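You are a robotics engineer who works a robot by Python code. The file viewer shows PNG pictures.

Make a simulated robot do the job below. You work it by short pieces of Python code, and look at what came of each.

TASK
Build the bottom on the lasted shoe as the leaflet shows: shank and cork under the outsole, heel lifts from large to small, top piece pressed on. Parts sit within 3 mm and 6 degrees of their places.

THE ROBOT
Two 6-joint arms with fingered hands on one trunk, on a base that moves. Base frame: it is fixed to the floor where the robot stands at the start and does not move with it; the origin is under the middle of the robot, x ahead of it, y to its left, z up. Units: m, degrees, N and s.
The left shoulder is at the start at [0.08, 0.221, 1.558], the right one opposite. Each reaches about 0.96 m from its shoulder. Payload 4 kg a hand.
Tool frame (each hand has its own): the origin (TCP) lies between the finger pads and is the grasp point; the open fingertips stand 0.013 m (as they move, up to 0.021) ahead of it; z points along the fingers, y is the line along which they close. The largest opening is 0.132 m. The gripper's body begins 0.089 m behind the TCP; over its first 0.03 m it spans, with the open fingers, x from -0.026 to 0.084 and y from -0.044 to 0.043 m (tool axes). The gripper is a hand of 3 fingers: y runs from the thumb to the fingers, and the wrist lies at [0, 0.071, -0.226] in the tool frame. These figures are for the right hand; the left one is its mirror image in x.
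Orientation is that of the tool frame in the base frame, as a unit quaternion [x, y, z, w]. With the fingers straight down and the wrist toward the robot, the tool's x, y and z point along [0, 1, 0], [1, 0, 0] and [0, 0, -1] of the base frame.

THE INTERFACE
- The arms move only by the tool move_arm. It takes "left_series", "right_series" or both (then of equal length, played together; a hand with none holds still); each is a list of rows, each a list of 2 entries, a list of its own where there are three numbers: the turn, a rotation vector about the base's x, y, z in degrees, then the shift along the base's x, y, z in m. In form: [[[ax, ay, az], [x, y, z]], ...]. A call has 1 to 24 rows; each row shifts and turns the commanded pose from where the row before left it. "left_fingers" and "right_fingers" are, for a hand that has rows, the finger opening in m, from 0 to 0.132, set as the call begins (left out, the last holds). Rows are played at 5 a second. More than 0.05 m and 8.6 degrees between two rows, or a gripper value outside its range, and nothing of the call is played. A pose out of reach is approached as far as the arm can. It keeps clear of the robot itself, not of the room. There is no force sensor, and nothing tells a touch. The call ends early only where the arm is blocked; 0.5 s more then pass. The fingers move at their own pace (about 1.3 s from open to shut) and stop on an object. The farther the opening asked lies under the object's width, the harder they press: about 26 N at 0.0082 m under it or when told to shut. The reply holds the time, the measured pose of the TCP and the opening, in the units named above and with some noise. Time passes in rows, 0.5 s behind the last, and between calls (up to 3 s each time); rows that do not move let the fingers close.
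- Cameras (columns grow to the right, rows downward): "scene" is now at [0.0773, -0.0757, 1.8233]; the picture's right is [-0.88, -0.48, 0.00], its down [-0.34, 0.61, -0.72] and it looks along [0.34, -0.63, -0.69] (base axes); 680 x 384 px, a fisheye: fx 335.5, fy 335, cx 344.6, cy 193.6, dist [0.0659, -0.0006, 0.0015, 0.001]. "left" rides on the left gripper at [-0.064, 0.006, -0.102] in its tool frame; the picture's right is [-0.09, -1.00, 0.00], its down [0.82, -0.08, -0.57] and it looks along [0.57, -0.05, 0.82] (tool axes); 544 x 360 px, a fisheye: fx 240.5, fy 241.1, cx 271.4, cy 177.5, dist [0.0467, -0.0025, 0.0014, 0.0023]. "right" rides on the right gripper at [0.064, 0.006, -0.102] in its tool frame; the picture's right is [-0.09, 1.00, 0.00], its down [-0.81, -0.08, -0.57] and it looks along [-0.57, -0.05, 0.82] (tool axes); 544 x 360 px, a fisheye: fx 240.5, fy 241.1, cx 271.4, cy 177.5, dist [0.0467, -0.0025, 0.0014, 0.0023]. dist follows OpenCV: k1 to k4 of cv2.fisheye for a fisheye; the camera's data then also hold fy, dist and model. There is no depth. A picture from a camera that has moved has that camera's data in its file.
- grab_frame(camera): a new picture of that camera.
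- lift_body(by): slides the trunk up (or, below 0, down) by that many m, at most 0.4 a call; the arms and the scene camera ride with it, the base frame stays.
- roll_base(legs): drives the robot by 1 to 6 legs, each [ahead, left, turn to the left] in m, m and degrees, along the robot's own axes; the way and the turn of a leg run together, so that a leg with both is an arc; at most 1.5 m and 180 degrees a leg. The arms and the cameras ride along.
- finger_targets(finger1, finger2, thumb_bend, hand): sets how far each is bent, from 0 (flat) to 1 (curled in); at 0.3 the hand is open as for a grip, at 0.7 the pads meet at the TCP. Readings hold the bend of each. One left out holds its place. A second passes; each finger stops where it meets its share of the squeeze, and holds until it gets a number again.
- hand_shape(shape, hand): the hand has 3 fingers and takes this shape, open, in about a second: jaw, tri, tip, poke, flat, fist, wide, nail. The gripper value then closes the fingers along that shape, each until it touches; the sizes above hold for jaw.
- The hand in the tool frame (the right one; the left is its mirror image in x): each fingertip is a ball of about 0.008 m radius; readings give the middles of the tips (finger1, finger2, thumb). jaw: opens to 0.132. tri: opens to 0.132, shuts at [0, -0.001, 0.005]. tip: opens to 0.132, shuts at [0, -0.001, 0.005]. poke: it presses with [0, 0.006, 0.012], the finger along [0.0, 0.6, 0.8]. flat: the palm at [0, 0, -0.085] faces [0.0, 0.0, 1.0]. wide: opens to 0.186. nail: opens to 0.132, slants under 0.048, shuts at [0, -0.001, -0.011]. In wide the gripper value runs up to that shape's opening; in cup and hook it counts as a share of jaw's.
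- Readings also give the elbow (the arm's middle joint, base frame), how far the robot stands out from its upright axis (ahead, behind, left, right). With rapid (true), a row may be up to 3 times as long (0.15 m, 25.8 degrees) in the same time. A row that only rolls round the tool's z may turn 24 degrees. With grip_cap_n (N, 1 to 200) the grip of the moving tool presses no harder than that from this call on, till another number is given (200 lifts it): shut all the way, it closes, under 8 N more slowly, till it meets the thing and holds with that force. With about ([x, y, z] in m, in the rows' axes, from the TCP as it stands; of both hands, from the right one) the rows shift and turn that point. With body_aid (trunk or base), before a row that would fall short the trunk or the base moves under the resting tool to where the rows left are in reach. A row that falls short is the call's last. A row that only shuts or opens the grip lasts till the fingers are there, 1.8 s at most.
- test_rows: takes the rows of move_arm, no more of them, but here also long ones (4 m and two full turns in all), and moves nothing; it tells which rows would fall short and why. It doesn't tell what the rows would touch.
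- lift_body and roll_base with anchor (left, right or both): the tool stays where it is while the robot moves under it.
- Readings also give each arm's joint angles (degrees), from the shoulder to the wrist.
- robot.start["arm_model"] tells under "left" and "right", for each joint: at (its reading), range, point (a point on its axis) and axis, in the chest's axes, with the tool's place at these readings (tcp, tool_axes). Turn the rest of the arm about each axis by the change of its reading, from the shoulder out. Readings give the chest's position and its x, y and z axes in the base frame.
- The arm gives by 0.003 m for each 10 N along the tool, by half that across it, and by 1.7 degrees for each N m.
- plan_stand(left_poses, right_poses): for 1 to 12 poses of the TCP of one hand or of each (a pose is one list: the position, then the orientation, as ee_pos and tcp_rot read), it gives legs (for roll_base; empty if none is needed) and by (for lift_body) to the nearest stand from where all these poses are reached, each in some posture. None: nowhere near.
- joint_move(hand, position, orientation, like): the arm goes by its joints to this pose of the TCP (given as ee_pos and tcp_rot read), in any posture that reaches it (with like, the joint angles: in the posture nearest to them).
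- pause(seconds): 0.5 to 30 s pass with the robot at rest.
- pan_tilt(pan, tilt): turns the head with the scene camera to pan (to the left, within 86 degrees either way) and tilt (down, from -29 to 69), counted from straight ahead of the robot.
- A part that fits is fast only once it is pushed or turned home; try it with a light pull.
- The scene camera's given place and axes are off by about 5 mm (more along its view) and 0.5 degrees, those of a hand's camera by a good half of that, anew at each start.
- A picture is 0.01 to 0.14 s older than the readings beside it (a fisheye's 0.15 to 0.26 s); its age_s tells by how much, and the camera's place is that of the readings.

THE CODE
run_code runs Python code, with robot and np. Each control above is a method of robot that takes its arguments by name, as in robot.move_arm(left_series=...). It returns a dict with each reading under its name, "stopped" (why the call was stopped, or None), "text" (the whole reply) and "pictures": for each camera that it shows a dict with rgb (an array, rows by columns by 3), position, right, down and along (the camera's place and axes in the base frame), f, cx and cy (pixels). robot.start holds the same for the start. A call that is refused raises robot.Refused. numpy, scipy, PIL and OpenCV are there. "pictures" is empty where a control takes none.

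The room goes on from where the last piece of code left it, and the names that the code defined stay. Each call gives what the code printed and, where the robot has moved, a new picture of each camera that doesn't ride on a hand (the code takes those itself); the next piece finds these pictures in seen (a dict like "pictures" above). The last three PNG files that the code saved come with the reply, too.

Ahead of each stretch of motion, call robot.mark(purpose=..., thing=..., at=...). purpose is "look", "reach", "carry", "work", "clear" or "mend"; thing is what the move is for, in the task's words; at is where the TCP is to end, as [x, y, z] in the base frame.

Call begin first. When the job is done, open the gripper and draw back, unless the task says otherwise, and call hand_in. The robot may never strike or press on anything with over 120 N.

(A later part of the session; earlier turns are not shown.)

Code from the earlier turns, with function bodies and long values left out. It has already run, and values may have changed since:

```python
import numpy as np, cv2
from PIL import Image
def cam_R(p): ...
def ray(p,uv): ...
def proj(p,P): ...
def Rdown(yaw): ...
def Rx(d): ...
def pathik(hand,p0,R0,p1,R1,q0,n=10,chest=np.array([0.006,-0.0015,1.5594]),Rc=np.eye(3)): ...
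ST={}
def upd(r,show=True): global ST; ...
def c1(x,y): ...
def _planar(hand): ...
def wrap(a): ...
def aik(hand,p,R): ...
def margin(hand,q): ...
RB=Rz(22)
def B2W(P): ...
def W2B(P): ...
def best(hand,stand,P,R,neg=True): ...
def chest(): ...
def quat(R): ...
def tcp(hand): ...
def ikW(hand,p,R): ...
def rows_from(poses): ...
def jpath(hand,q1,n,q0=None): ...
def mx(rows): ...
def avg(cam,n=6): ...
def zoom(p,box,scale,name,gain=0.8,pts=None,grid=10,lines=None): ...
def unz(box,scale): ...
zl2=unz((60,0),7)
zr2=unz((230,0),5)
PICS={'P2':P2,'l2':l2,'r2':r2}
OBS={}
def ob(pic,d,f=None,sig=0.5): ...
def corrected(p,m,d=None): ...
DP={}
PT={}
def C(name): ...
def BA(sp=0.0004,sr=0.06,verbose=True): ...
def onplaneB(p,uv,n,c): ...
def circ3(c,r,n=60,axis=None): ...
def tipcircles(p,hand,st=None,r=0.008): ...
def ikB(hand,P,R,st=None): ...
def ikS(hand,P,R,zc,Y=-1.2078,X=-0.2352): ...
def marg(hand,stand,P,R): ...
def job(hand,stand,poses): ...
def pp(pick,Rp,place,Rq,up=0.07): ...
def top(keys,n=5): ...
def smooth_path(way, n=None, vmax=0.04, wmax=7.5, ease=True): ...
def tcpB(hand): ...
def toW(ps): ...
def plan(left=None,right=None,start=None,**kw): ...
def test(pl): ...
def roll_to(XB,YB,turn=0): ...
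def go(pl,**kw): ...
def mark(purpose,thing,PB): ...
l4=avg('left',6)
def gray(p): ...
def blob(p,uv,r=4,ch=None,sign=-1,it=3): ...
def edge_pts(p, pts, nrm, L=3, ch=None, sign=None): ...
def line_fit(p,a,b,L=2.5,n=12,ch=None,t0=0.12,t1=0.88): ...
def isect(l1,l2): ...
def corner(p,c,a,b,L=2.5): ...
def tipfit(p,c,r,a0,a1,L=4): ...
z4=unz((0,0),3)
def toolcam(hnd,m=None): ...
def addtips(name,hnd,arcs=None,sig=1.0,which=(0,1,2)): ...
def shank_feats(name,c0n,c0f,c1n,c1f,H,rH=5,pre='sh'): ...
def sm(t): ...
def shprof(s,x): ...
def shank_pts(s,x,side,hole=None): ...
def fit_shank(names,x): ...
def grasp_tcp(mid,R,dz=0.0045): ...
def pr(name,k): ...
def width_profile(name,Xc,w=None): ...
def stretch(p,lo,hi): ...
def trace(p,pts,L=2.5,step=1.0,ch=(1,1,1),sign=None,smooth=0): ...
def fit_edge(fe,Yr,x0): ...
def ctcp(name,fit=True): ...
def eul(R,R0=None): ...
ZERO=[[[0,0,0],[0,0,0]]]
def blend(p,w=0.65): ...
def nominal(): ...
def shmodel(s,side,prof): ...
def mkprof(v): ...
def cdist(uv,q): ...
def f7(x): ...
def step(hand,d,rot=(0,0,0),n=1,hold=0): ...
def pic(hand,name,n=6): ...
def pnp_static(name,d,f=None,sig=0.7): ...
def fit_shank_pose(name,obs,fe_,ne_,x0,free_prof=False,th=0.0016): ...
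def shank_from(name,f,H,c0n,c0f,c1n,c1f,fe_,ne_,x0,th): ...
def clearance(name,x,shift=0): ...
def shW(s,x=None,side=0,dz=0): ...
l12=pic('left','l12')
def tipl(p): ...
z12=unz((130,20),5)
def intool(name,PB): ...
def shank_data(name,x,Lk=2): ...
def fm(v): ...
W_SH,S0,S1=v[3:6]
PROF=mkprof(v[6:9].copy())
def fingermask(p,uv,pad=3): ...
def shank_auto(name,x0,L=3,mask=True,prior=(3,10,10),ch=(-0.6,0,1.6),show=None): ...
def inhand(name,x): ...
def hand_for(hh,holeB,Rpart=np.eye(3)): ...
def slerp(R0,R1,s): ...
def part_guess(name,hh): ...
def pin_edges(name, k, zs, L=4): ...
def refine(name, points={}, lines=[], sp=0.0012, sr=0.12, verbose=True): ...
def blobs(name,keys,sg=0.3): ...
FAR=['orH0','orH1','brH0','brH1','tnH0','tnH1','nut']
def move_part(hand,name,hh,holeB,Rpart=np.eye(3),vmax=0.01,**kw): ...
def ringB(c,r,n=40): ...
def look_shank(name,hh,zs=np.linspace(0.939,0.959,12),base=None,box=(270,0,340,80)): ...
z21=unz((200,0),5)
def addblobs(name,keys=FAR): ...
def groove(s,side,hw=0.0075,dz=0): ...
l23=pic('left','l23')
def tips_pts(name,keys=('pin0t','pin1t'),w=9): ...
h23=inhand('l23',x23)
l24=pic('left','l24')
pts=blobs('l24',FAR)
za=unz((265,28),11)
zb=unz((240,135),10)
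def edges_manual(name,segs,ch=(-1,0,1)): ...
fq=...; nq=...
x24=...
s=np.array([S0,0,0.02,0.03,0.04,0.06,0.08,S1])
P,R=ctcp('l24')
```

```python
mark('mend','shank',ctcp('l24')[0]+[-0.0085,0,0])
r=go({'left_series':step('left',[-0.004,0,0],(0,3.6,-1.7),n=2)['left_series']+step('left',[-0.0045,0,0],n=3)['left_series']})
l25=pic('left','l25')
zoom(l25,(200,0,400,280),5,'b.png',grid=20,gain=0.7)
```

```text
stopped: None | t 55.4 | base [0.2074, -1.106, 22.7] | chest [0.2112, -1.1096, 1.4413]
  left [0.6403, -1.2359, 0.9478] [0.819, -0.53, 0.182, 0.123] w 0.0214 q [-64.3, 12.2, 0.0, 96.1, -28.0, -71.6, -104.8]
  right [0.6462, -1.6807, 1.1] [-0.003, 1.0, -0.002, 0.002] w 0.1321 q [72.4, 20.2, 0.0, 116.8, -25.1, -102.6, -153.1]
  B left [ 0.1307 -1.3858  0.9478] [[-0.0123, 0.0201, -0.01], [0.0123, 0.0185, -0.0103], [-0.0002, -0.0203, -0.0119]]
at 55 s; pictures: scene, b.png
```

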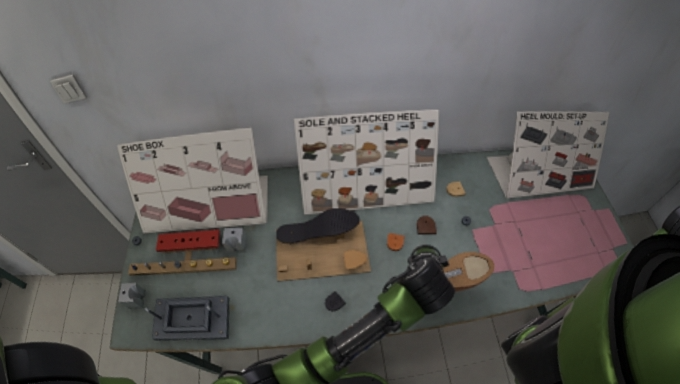

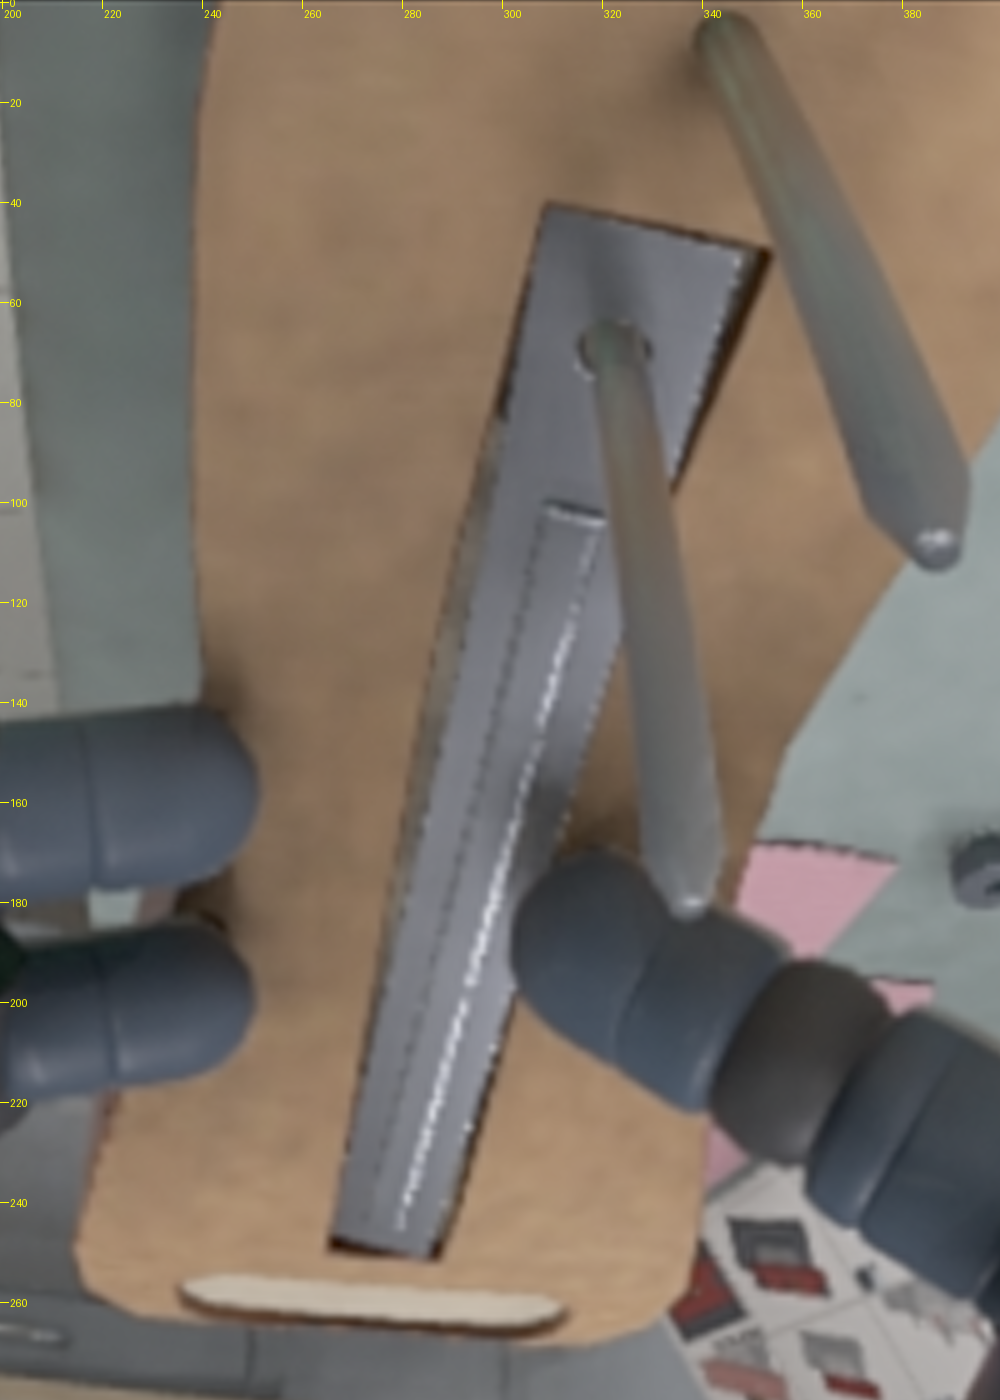

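```python
pts=blobs('l25',FAR); pts['pin1t']=(blob(l25,z21(690,903),3.5,sign=1),0.4); pts['pin0t']=(blob(l25,z21(935,538),5,sign=1),0.5); refine('l25',pts)
P,R=ctcp('l25'); print(P,eul(R),[P+R@np.array(t) for t in ST['left_fingertips']])
r=go(step('left',[-0.0042,0,0],n=3))
l26=pic('left','l26')
zoom(l26,(200,0,400,280),5,'b.png',grid=20,gain=0.7)
```

```text
l25 shift B mm [-0.18 -0.68 -0.3 ] +- [0.16 0.25 0.22] rot [0.11 0.04 0.08]
    {'orH0': [-0.0, -0.1], 'orH1': [0.0, -0.0], 'brH0': [0.0, 0.0], 'brH1': [0.0, -0.0], 'tnH0': [-0.2, 0.1], 'tnH1': [0.3, -0.1], 'nut': [0.2, 0.1], 'pin1t': [-0.2, -0.3], 'pin0t': [0.2, 0.4]} []
[ 0.1301 -1.3862  0.947 ] [-25.29   0.04   2.22] [array([ 0.1095, -1.3716,  0.951 ]), array([ 0.112 , -1.3936,  0.9617]), array([ 0.1503, -1.3802,  0.9575])]
stopped: None | t 56.6 | base [0.2074, -1.106, 22.7] | chest [0.2113, -1.1098, 1.4413]
  left [0.6352, -1.238, 0.9475] [0.819, -0.531, 0.181, 0.124] w 0.0223 q [-64.8, 11.8, 0.0, 96.4, -28.3, -71.8, -104.2]
  right [0.6462, -1.6808, 1.1] [-0.003, 1.0, -0.002, 0.002] w 0.1321 q [72.4, 20.2, 0.0, 116.8, -25.1, -102.7, -153.1]
  B left [ 0.1252 -1.3858  0.9475] [[-0.0122, 0.0192, -0.0102], [0.0122, 0.0189, -0.0106], [-0.0001, -0.0198, -0.0115]]
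at 57 s; pictures: scene, b.png
```

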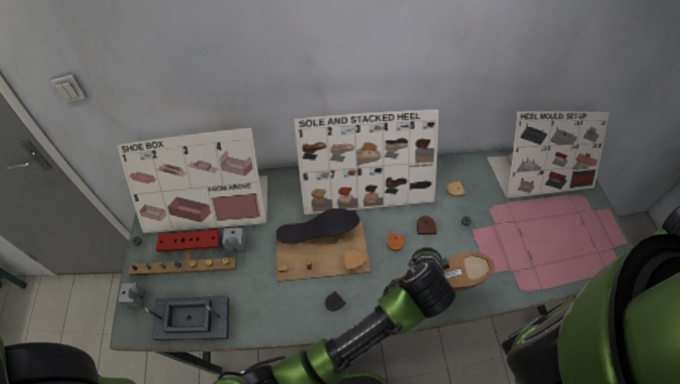

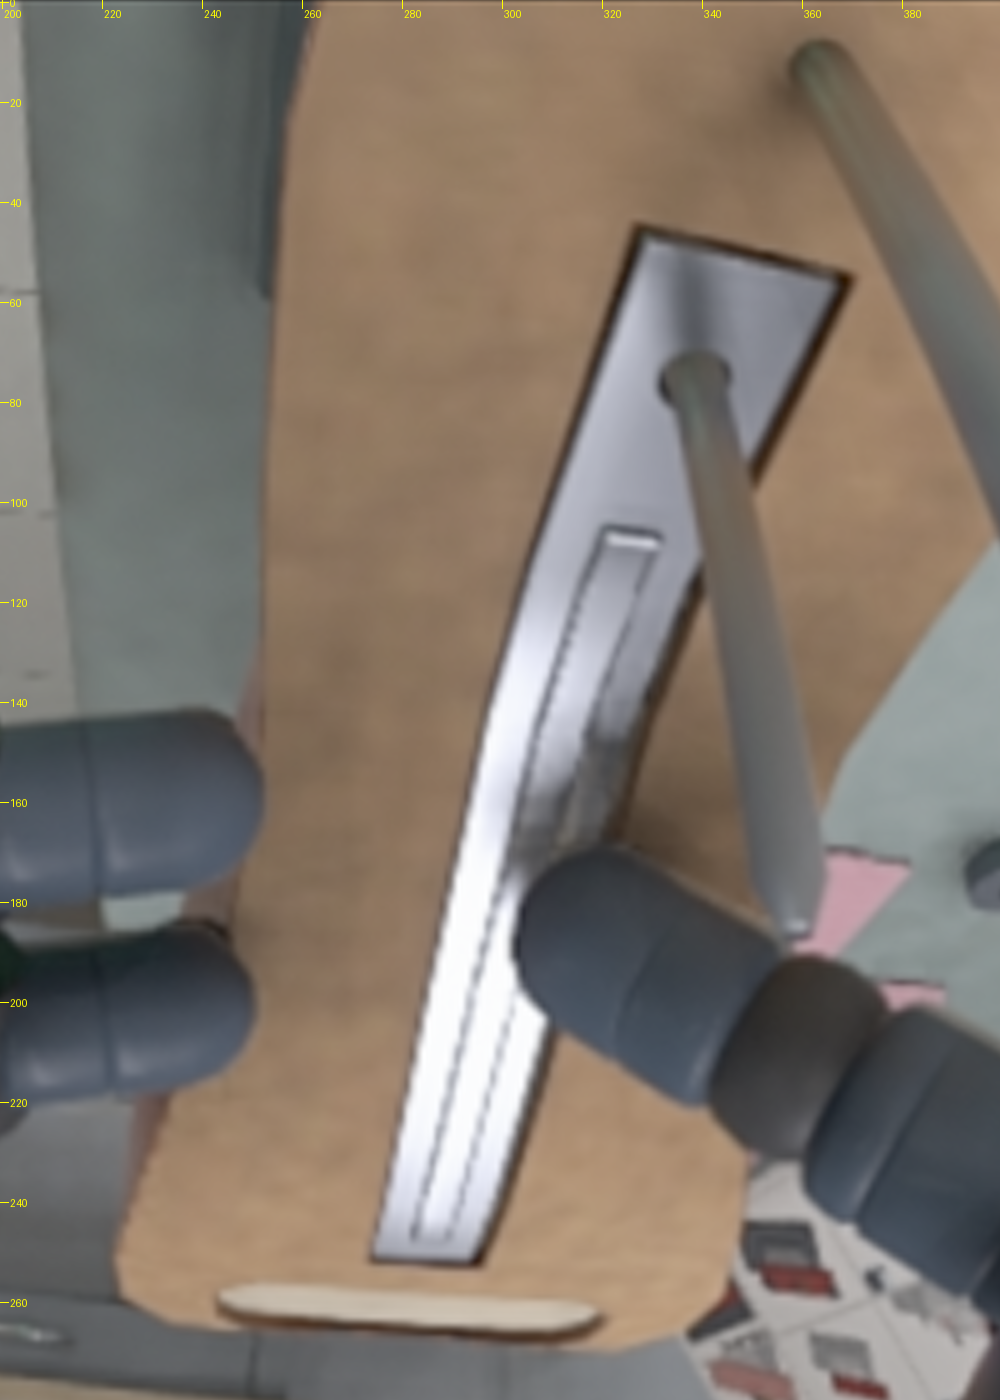

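```python
P,R=tcpB('left'); tgt=np.array([0.150,-1.385,1.03]); Rt=Rx(-14)@Rdown(180)
mark('clear','shank',tgt)
r=go(plan(left=[(P+[0.001,0,0.025],R),(tgt,Rt)],vmax=0.022))
mark('reach','cork',[0.272,-1.21,0.825])
r=upd(robot.hand_shape(shape='jaw',hand='left'))
l27=pic('left','l27')
pts=blobs('l27',FAR); refine('l27',pts)
zoom(l27,(0,0,544,360),3,'a.png',grid=20,pts=[pr('l27',k) for k in('pin0t','pin1t','cvA','cvB')])
zoom(l27,(200,90,350,220),9,'b.png')
```

```text
left rows 5 max [5.249 0.022] min margin 27.0 end q [ -64.   23.    0.   96.  -29.  -88. -119.]
stopped: None | t 58.6 | base [0.2074, -1.106, 22.7] | chest [0.2124, -1.11, 1.4406]
  left [0.6593, -1.2302, 1.0295] [0.824, -0.553, 0.103, 0.071] w 0.0232 q [-64.1, 23.0, 0.0, 97.1, -29.3, -88.7, -118.7]
  right [0.646, -1.6806, 1.1002] [-0.003, 1.0, -0.002, 0.002] w 0.1321 q [72.4, 20.2, 0.0, 117.0, -25.2, -102.7, -153.2]
  B left [ 0.1505 -1.3876  1.0295] [[-0.0122, 0.0192, -0.0102], [0.0122, 0.0189, -0.0106], [-0.0003, -0.0194, -0.0122]]
stopped: None | t 59.5 | base [0.2074, -1.106, 22.7] | chest [0.2126, -1.1102, 1.4406]
  left [0.6595, -1.2305, 1.0292] [0.824, -0.552, 0.103, 0.071] w 0.1285 q [-64.1, 23.0, 0.0, 97.0, -29.4, -88.7, -118.6]
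  right [0.6463, -1.6809, 1.0999] [-0.003, 1.0, -0.002, 0.002] w 0.1321 q [72.4, 20.2, 0.0, 116.9, -25.2, -102.7, -153.1]
l27 shift B mm [-0.67  0.69 -0.43] +- [0.69 0.63 0.93] rot [ 0.02 -0.    0.04]
    {'orH0': [-0.1, 0.0], 'orH1': [-0.1, -0.1], 'brH0': [0.1, 0.0], 'brH1': [0.0, -0.0], 'tnH0': [0.2, 0.1], 'tnH1': [0.1, 0.0], 'nut': [-1.3, -3.1]} []
at 60 s; pictures: scene, a.png, b.png
```

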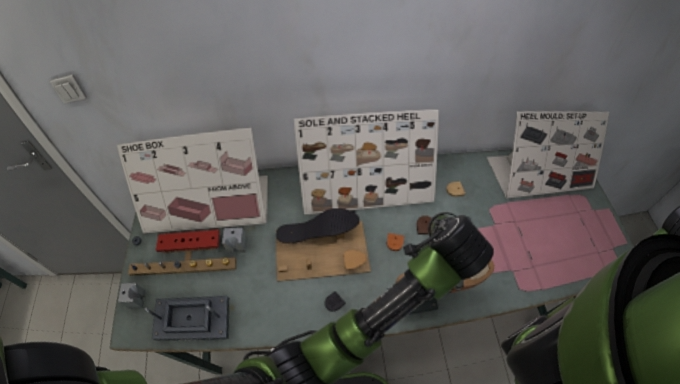

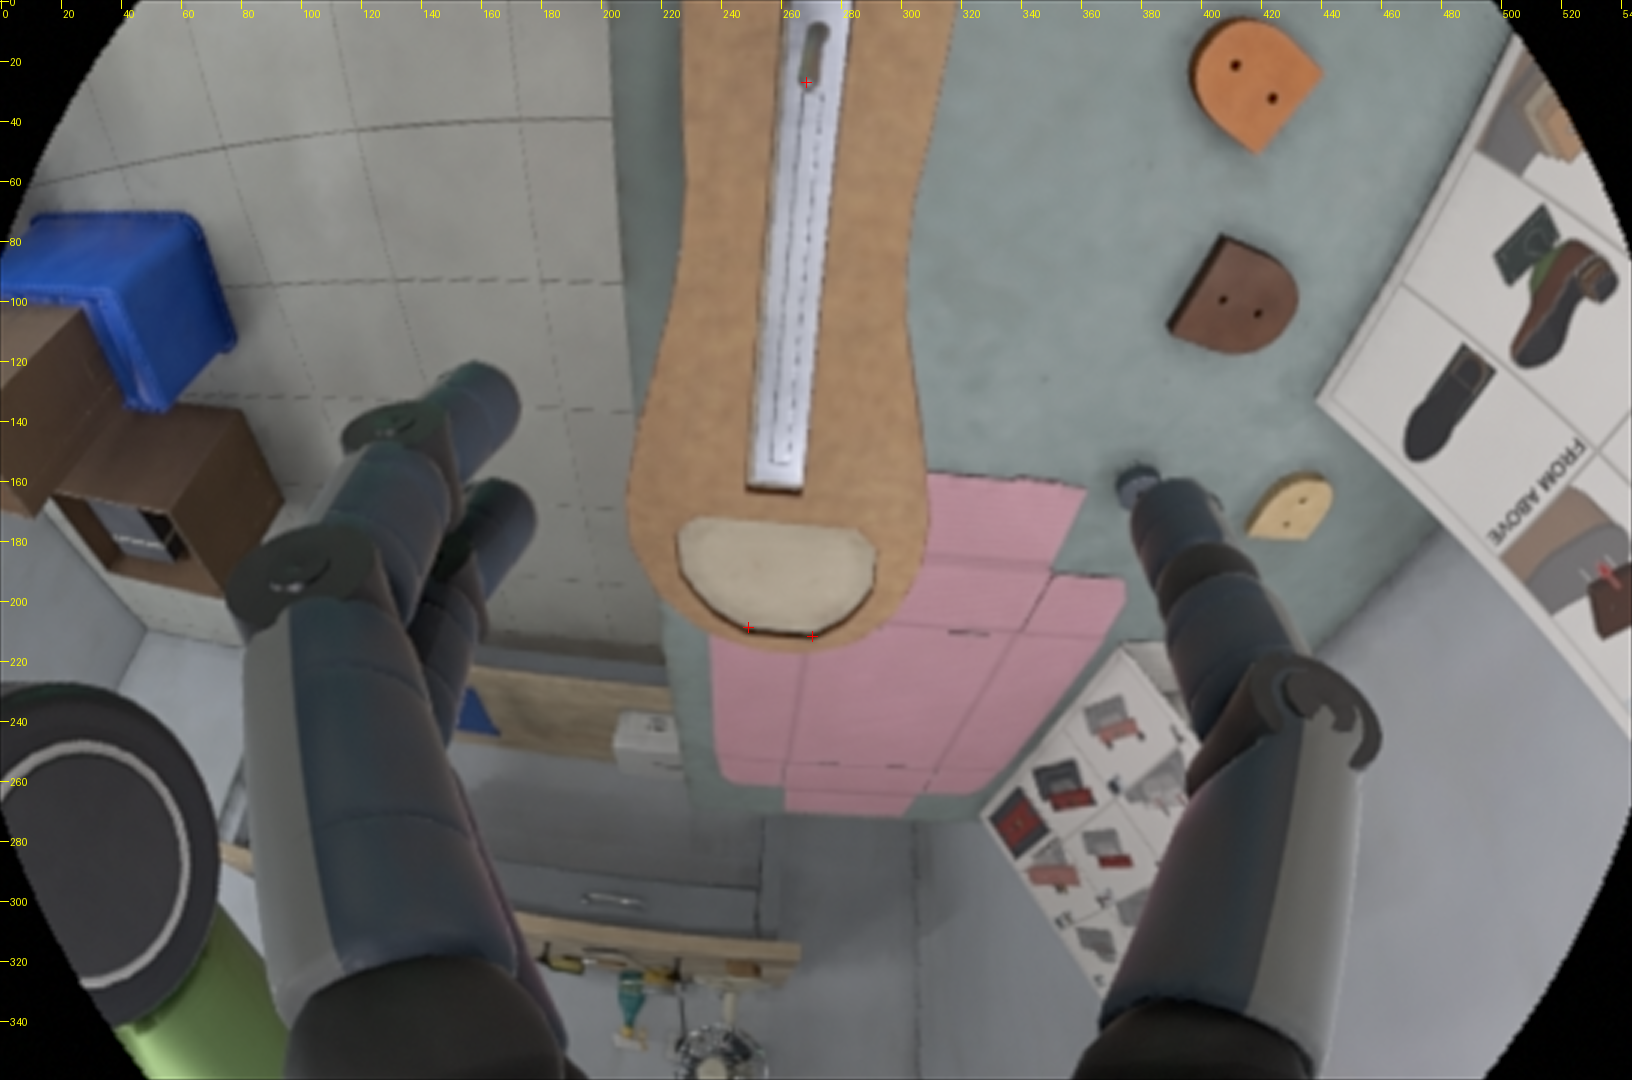

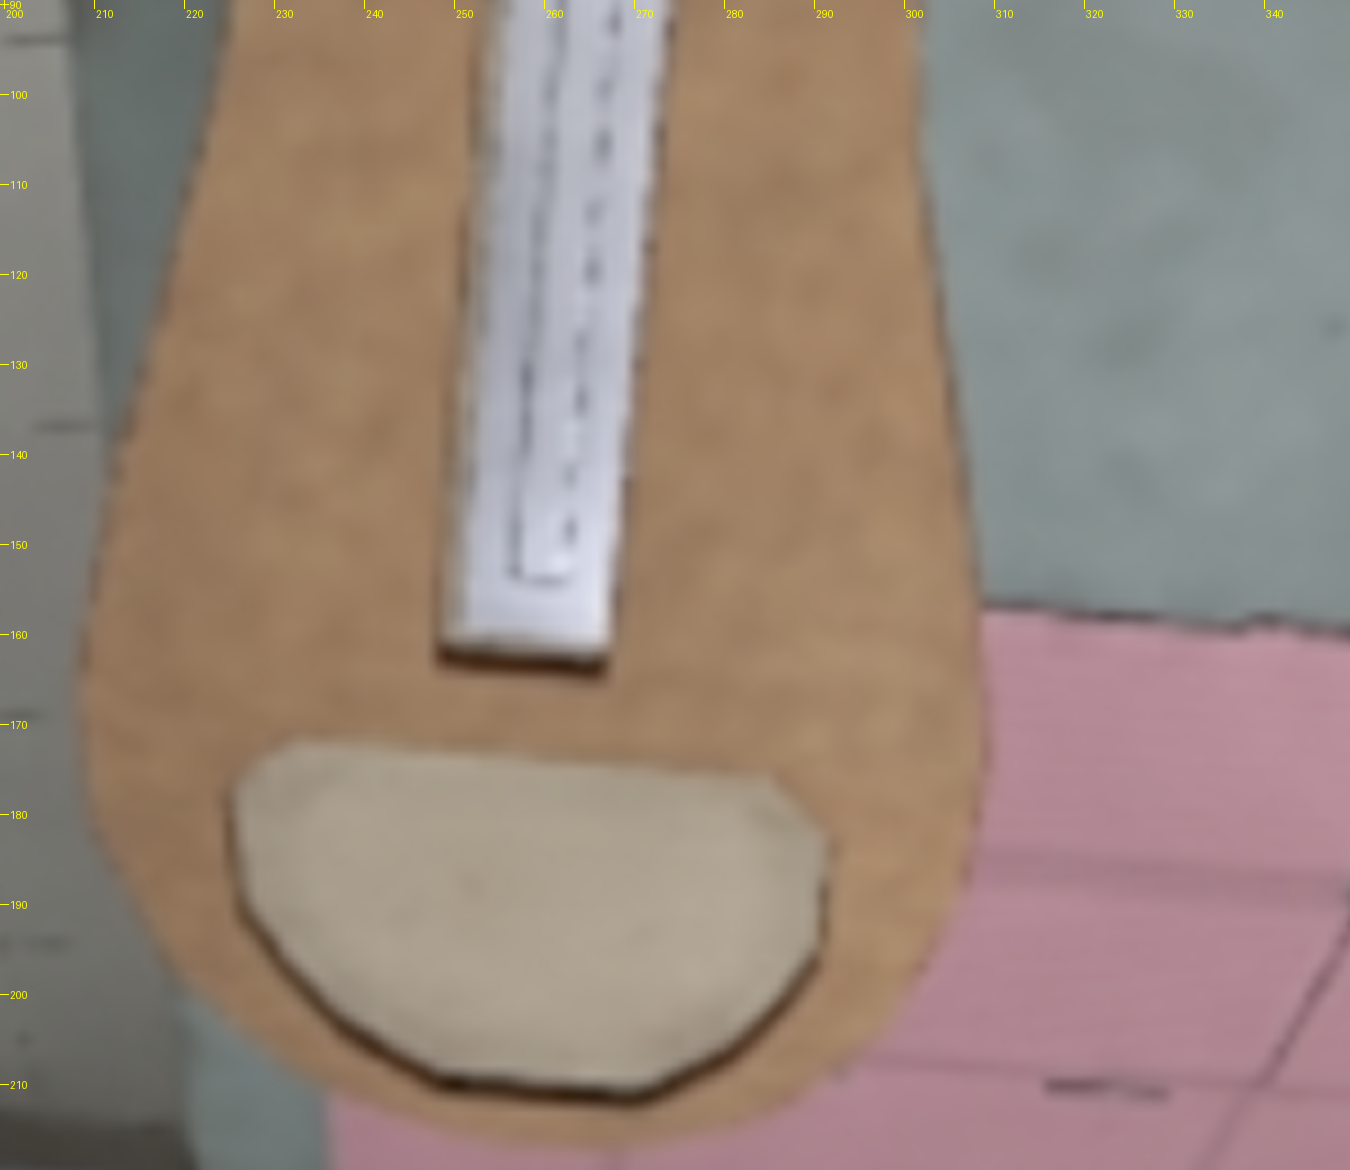

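```python
zb=unz((200,90),9)
del OBS[('P2','cvA')],OBS[('P2','cvB')]
ob('l27',dict(cv0n=(288,737),cv0f=(772,773),cv1n=(225,795),cv1f=(835,845),cv2n=(235,915),cv2f=(822,965),cv3n=(335,1030,1.2),cv3f=(740,1060,1.2),cvB=(440,1092),cvA=(647,1107),sl1n=(434,668),sl1f=(607,682),pink=(200*0+ (362-200)*9,(162.8-90)*9,2)),zb,0.7)
del OBS[('l27','pink')]
ob('r2',dict(cv0n=(1231,210),cv0f=(1112,358),cv1n=(1229,168),cv1f=(1078,367),cv2n=(1160,115,1.2),cv2f=(1010,327,1.2),cv3n=(1060,90,2),cv3f=(950,252,2)),zr2,0.8)
ob('r3',dict(cv0f=(795,63,1),cv1f=(750,74,1)),zr2)
for k,(uv,sg) in blobs('l27',FAR[:-1]).items(): OBS[('l27',k)]=(uv,sg)
OBS[('l27','pin1t')]=(blob(l27,(268.8,27),2.2,sign=1),0.6)
CV=['cv0n','cv1n','cv2n','cv3n','cvB','cvA','cv3f','cv2f','cv1f','cv0f']
BA(sp=0.0008,sr=0.1,verbose=CV+['sl1n','sl1f','pin0t','pin1t','ckFL','ckNL'])
def ortho(name,Xr,Yr,zf,res=0.00025):
    Xs=np.arange(Xr[1],Xr[0],-res); Ys=np.arange(Yr[1],Yr[0],-res); YY,XX=np.meshgrid(Ys,Xs)
    ZZ=zf(XX,YY) if callable(zf) else XX*0+zf
    uv=proj(C(name),B2W(np.c_[XX.ravel(),YY.ravel(),ZZ.ravel()])).astype(np.float32)
    return cv2.remap(np.asarray(PICS[name]['rgb'],np.float32),uv[:,0].reshape(XX.shape),uv[:,1].reshape(XX.shape),cv2.INTER_CUBIC)
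def showgrid(ims,name,gain=0.8,cols=3):
    ims=list(ims)
    while len(ims)%cols: ims.append(ims[0]*0)
    a=np.vstack([np.hstack(ims[i:i+cols]) for i in range(0,len(ims),cols)]); Image.fromarray((255*np.clip(a/255,0,1)**gain).astype(np.uint8)).save(name)
showgrid([ortho(nm,(0.225,0.32),(-1.265,-1.16),0.821,0.0002) for nm in('P2','r2','r3','l2','l4','l12')],'a.png')
```

```text
cost 138.49594253310477 dof 364
scene mm [5.5 1.4 6.4] deg [-0.43  0.45 -0.7 ] +- [2.9 3.1 2.2] [0.21 0.19 0.16]
left mm [-3.  -3.3  1.9] deg [0.03 0.01 0.02] +- [0.3 0.3 0.4] [0.12 0.11 0.07]
right mm [ 2.5  1.6 -2. ] deg [ 0.16 -0.11  0.24] +- [1.7 1.4 1.1] [0.16 0.16 0.14]
ckFL    [ 0.2935 -1.1813  0.823 ] +- [2.2 2.7 4.6] {'P2': 0.5, 'l2': 0.3}
ckNL    [ 0.2461 -1.183   0.8229] +- [1.8 2.6 4.3] {'P2': 0.0, 'l2': 0.0}
cv0f    [ 0.1629 -1.4489  0.9758] +- [0.6 1.  0.9] {'l27': 0.1, 'r2': 0.2, 'r3': 0.3}
cv0n    [ 0.1184 -1.4483  0.9768] +- [0.7 1.1 1. ] {'l27': 0.2, 'r2': 0.3}
cv1f    [ 0.1697 -1.4563  0.9776] +- [0.6 1.  0.9] {'l27': 0.2, 'r2': 0.2, 'r3': 0.2}
cv1n    [ 0.1122 -1.4563  0.9776] +- [0.7 1.1 1. ] {'l27': 0.0, 'r2': 0.0}
cv2f    [ 0.1719 -1.477   0.9764] +- [0.8 1.4 1.2] {'l27': 0.1, 'r2': 0.3}
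cv2n    [ 0.1121 -1.4772  0.9759] +- [0.8 1.4 1.2] {'l27': 0.3, 'r2': 1.3}
cv3f    [ 0.1662 -1.4991  0.9739] +- [1.2 2.1 1.7] {'l27': 0.2, 'r2': 0.6}
cv3n    [ 0.1218 -1.4994  0.974 ] +- [1.2 2.  1.7] {'l27': 0.4, 'r2': 1.2}
cvA     [ 0.1569 -1.5125  0.9725] +- [0.8 1.2 1.1] {'l27': 0.3, 'r2': 0.5}
cvB     [ 0.1336 -1.5132  0.9722] +- [0.8 1.2 1.1] {'l27': 0.4, 'r2': 0.5}
pin0t   [ 0.1389 -1.3089  0.9797] +- [0.4 0.5 0.6] {'P2': 0.7, 'l16': 0.5, 'l21': 0.0, 'l22': 0.1, 'r2': 0.4, 'r3': 0.7}
pin1t   [ 0.139  -1.3328  0.9797] +- [0.4 0.5 0.5] {'P2': 0.7, 'l16': 0.2, 'l20': 0.0, 'l21': 0.1, 'l22': 0.1, 'l27': 0.2, 'r2': 0.5, 'r3': 0.1}
sl1f    [ 0.1462 -1.44    0.9745] +- [0.6 1.  1. ] {'P2': 0.9, 'l27': 0.7, 'r2': 0.6}
sl1n    [ 0.1314 -1.4392  0.9751] +- [0.6 1.  1. ] {'P2': 0.9, 'l27': 0.3, 'r2': 0.3}
at 60 s; pictures: a.png
```

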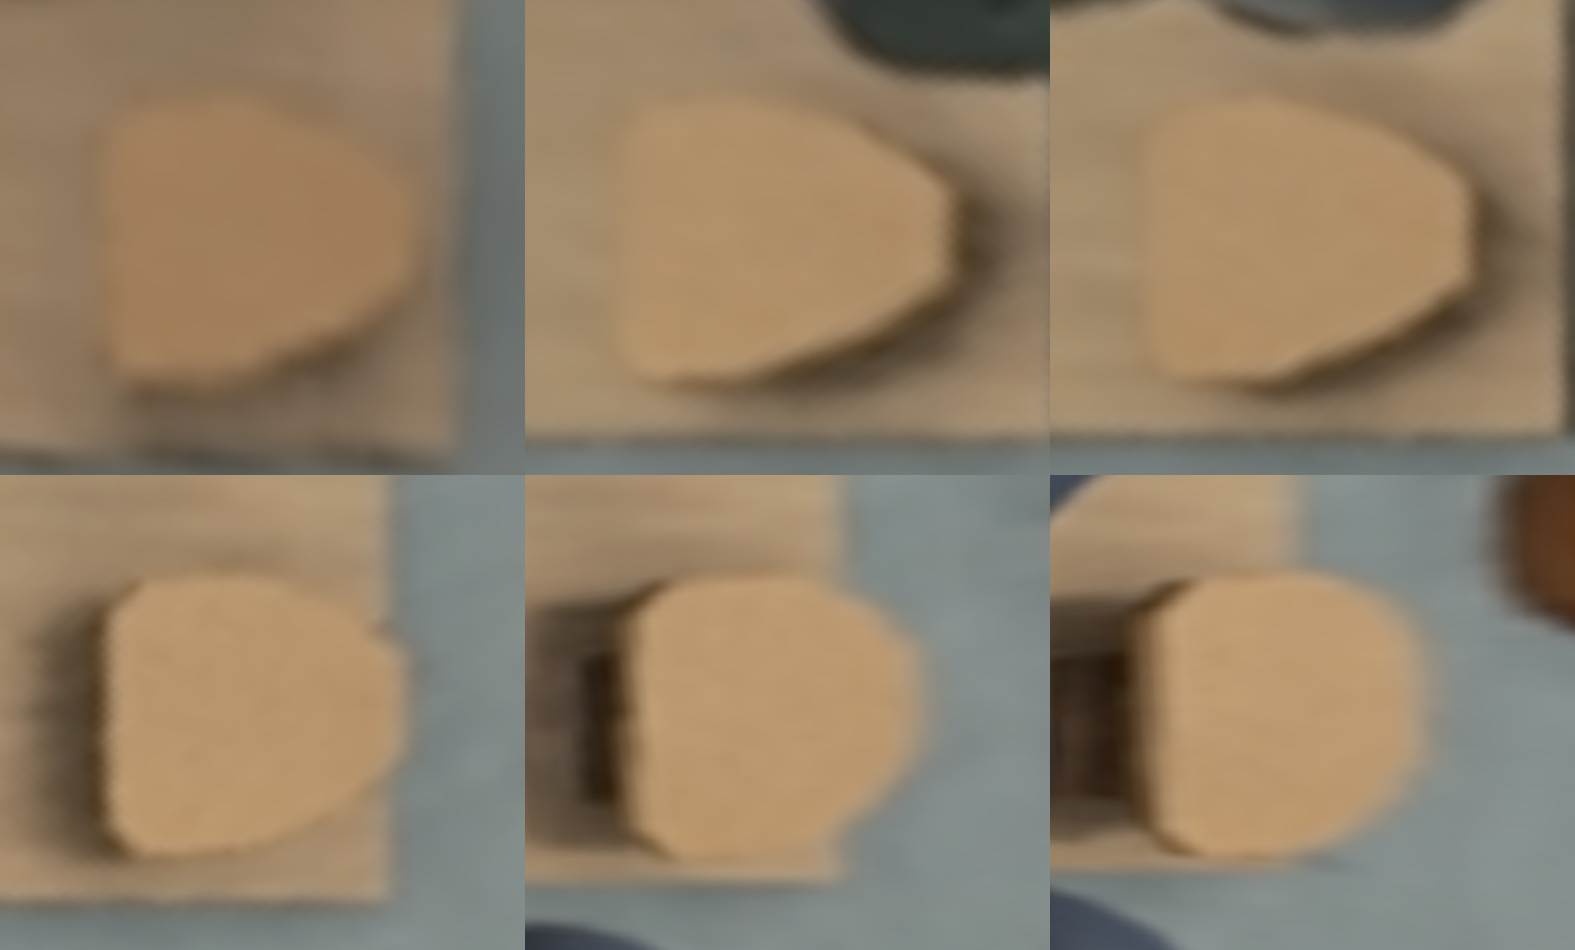

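```python
tc=toolcam('left')
def ontool(uv,x=0.0):
    d=ray(tc,uv); o=tc['position']; return o+d*((x-o[0])/d[:,0])[:,None]
print('thumb outer, opening 45',ontool([z4(*a) for a in[(1030,470),(1100,535),(1130,555),(1190,610),(1250,650),(1320,690),(1340,730),(1328,850),(1325,950)]]))
print('joints',ontool([z4(*a) for a in[(1085,575)]],-0.006),ontool([z4(1280,690)],-0.010))
print('thumb outer open',ontool([z4(*a) for a in[(1262,515),(1290,590),(1320,665),(1350,700),(1365,740)]]))
def toeprof(s): return PROF(s)-np.where(s>0.125,0.0+0.0062*((s-0.125)/0.056)**1.7,0) if False else PROF(s)-0.0062*(np.clip(s-0.125,0,None)/0.056)**1.7
ZSO=PT['soH1'][2]; YSO=PT['soH1'][1]; print(PT['soH0'],PT['soH1'])
zf=lambda X,Y: ZSO+toeprof(YSO-Y)
ims=[ortho(nm,(0.31,0.45),(-1.27,-0.97),zf,0.0004) for nm in('P2','P3','l2','l3','l4','l5')]
for im in ims:
    for X in np.arange(0.32,0.45,0.02): im[int(round((0.45-X)/0.0004)),::6]=(255,255,0)
    for Y in np.arange(-1.26,-0.97,0.02): im[::6,int(round((-0.97-Y)/0.0004))]=(255,255,0)
showgrid(ims,'a.png',gain=0.7,cols=2)
```

```text
thumb outer, opening 45 [[ 0.     -0.0397  0.0215]
 [ 0.     -0.0475  0.0005]
 [ 0.     -0.0514 -0.0049]
 [ 0.     -0.0572 -0.0189]
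 [ 0.     -0.0645 -0.0279]
 [ 0.     -0.0738 -0.0365]
 [ 0.     -0.0729 -0.0446]
 [ 0.     -0.0593 -0.0635]
 [ 0.     -0.0523 -0.0759]]
joints [[-0.006  -0.0361 -0.0195]] [[-0.01   -0.0542 -0.046 ]]
thumb outer open [[ 0.     -0.0908  0.0133]
 [ 0.     -0.0825 -0.0119]
 [ 0.     -0.0773 -0.0311]
 [ 0.     -0.0789 -0.0388]
 [ 0.     -0.0768 -0.0467]]
[ 0.3747 -1.0138  0.8259] [ 0.3744 -1.0378  0.826 ]
at 60 s; pictures: a.png
```

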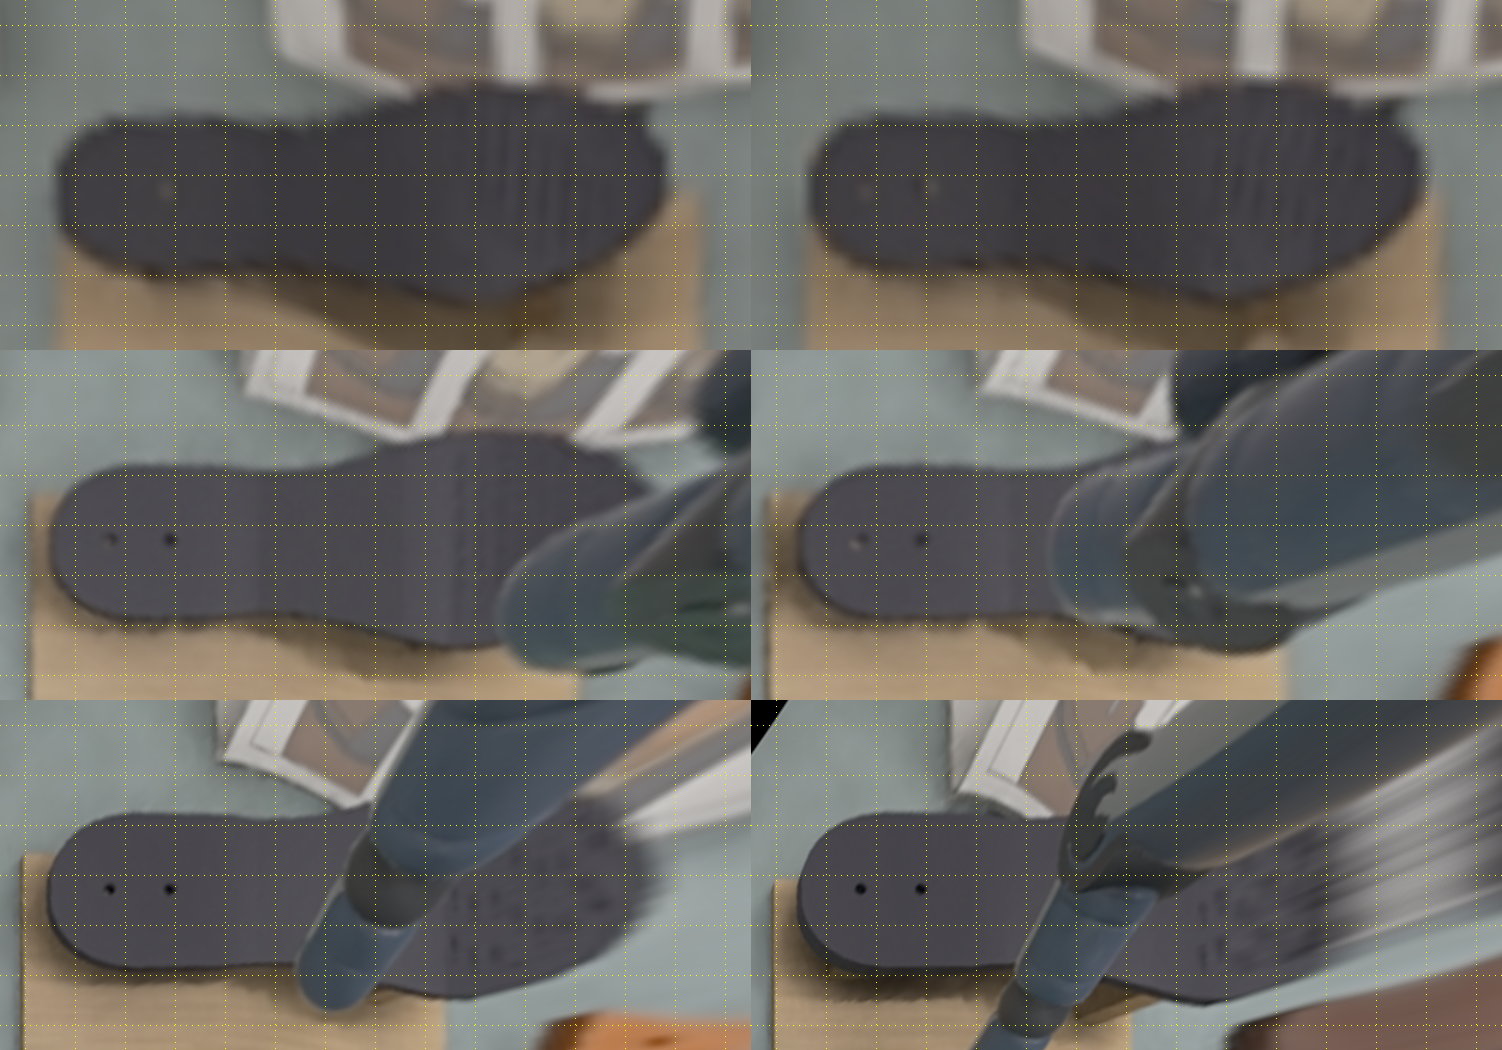

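```python
Rk=Rx(4)@Rdown(180)
P,R=tcpB('left')
pl=plan(left=[([0.205,-1.30,1.035],slerp(R,Rk,0.4)),([0.262,-1.215,0.97],slerp(R,Rk,0.9)),([0.271,-1.199,0.885],Rk)],vmax=0.04); test(pl)
r=go(pl,left_fingers=0.068)
l28=pic('left','l28')
zoom(l28,(0,0,544,360),3,'a.png',grid=20,lines=tipl(l28))
```

```text
left rows 9 max [3.815 0.049] min margin 23.6 end q [ -44.   15.    0.   85.  -30.  -73. -136.]
every row is in reach
left fingertips at the last pose, as now bent (base frame): [[0.629, -1.024, 0.88], [0.637, -1.047, 0.878], [0.768, -0.982, 0.881]]
stopped: None | t 61.9 | base [0.2074, -1.106, 22.7] | chest [0.2127, -1.1095, 1.4406]
  left [0.7005, -1.0076, 0.8844] [0.828, -0.56, -0.03, -0.019] w 0.0689 q [-44.2, 14.6, 0.0, 85.7, -30.1, -73.5, -136.2]
  right [0.6463, -1.6809, 1.0999] [-0.003, 1.0, -0.002, 0.002] w 0.1321 q [72.4, 20.2, 0.0, 116.8, -25.1, -102.7, -153.2]
  B left [ 0.272  -1.1966  0.8844] [[-0.012, 0.0436, 0.006], [0.012, 0.0419, 0.0056], [0.0005, -0.0436, 0.0038]]
at 62 s; pictures: scene, a.png
```

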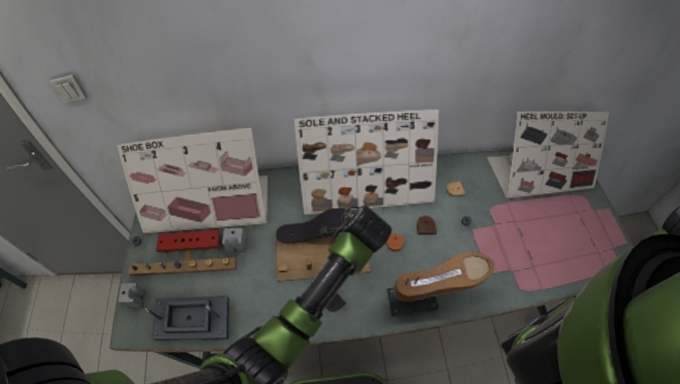

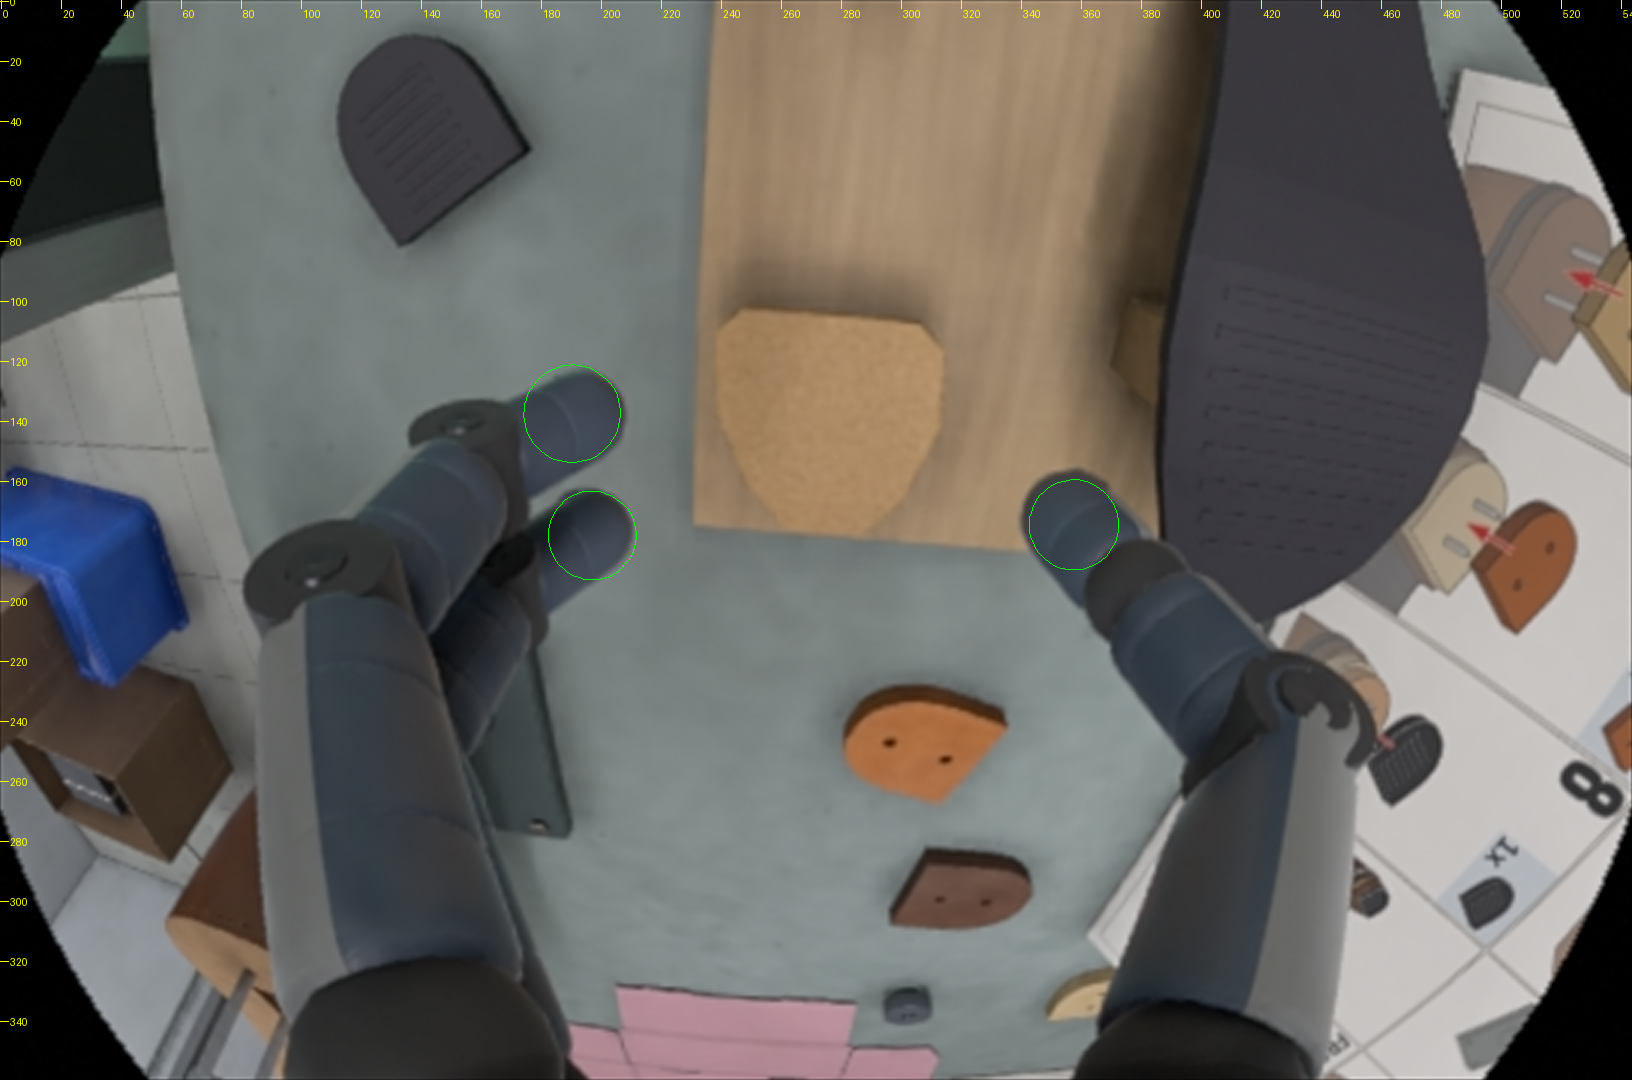

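```python
for k,(uv,sg) in blobs('l28',['orH0','orH1','brH0','brH1']).items(): OBS[('l28',k)]=(uv,sg)
ob('l28',dict(trNR=(692,523,.7),pink=(857,1003,.7),brCl=(926,863,.8),brCr=(893,925,.8),tpA=(525,150,.6),tpB=(401,243,.6),lfBR=(1086,935,1)),z4)
# earlier close views of the tray for the cork's height
for nm,d in(('l12',dict(trNL=z12(459,40)+(1,),trNR=z12(612,1020)+(1,),orH1=tuple(blob(l12,z12(897,1135),2))+(.5,),pink=z12(827,1250)+(1,))),):
    ob(nm,d)
OBS[('l2','tpA')]=(np.array(zl2(268,298)),1.0)
BA(sp=0.0008,sr=0.1,verbose=['trNR','tpA','tpB','orH0','orH1','brH0','pink'])
print(np.round(RB.T@cam_R(l28)@DP['l28'][:3]*1000,1))
cav=np.array([PT[k] for k in CV]); print(cav-[0,0,0])
zoom(l28,(225,90,330,190),11,'a.png',gain=0.9)
zoom(l4,(230,175,295,220),14,'b.png',gain=0.9); zoom(l12,(240,200,315,240),14,'c.png',gain=0.9)
```

```text
cost 159.22792004165274 dof 394
scene mm [5.7 1.6 6.2] deg [-0.4   0.42 -0.69] +- [2.9 3.1 2.1] [0.2  0.19 0.16]
left mm [-3.1 -3.2  1.8] deg [ 0.05  0.04 -0.  ] +- [0.3 0.3 0.4] [0.11 0.1  0.07]
right mm [ 2.8  1.5 -1.9] deg [ 0.12 -0.13  0.22] +- [1.6 1.4 1.1] [0.15 0.16 0.14]
brH0    [ 0.3744 -1.4467  0.8083] +- [0.8 0.8 0.9] {'P2': 0.5, 'l16': 0.2, 'l18': 0.0, 'l19': 0.1, 'l20': 0.1, 'l21': 0.1, 'l22': 0.0, 'l27': 0.1, 'l28': 0.1, 'r2': 0.1, 'r3': 0.1}
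orH0    [ 0.3082 -1.3333  0.8087] +- [0.5 0.6 0.7] {'P2': 0.5, 'l16': 0.1, 'l18': 0.1, 'l19': 0.1, 'l2': 0.1, 'l20': 0.0, 'l21': 0.0, 'l22': 0.1, 'l27': 0.1, 'l28': 0.1, 'l3': 0.1, 'l4': 0.2, 'r3': 0.2}
orH1    [ 0.3308 -1.3414  0.8087] +- [0.6 0.7 0.7] {'P2': 0.3, 'l12': 0.1, 'l16': 0.1, 'l18': 0.1, 'l19': 0.1, 'l2': 0.2, 'l20': 0.0, 'l21': 0.1, 'l22': 0.1, 'l27': 0.1, 'l28': 0.1, 'l3': 0.1, 'l4': 0.0, 'r3': 0.1}
pink    [ 0.3312 -1.5925  0.7993] +- [1.1 1.2 1.3] {'P2': 0.1, 'l12': 0.3, 'l16': 0.9, 'l2': 0.2, 'l21': 0.2, 'l28': 0.1, 'l3': 0.7, 'l4': 0.5, 'l5': 0.5, 'l6': 0.6, 'r2': 0.4, 'r3': 0.7}
tpA     [ 0.1909 -1.1456  0.8045] +- [0.7 0.7 1.4] {'P2': 0.6, 'l2': 1.7, 'l28': 0.4, 'l3': 0.5, 'r3': 1.0}
tpB     [ 0.1529 -1.1697  0.8037] +- [0.8 0.8 1.5] {'P2': 0.4, 'l2': 0.7, 'l28': 0.5, 'l3': 0.8}
trNR    [ 0.2367 -1.2511  0.8033] +- [0.6 0.9 1. ] {'P2': 0.3, 'l12': 0.9, 'l2': 0.4, 'l28': 0.6, 'l3': 0.4, 'l4': 0.5, 'r2': 0.1, 'r3': 0.4}
[-0.5 -1.1  0.9]
[[ 0.1185 -1.4483  0.9767]
 [ 0.1122 -1.4563  0.9776]
 [ 0.1122 -1.4772  0.9759]
 [ 0.1219 -1.4993  0.974 ]
 [ 0.1337 -1.513   0.9722]
 [ 0.157  -1.5124  0.9725]
 [ 0.1663 -1.499   0.9739]
 [ 0.1719 -1.4769  0.9764]
 [ 0.1698 -1.4562  0.9776]
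 [ 0.163  -1.4488  0.9758]]
at 62 s; pictures: a.png, b.png, c.png
```

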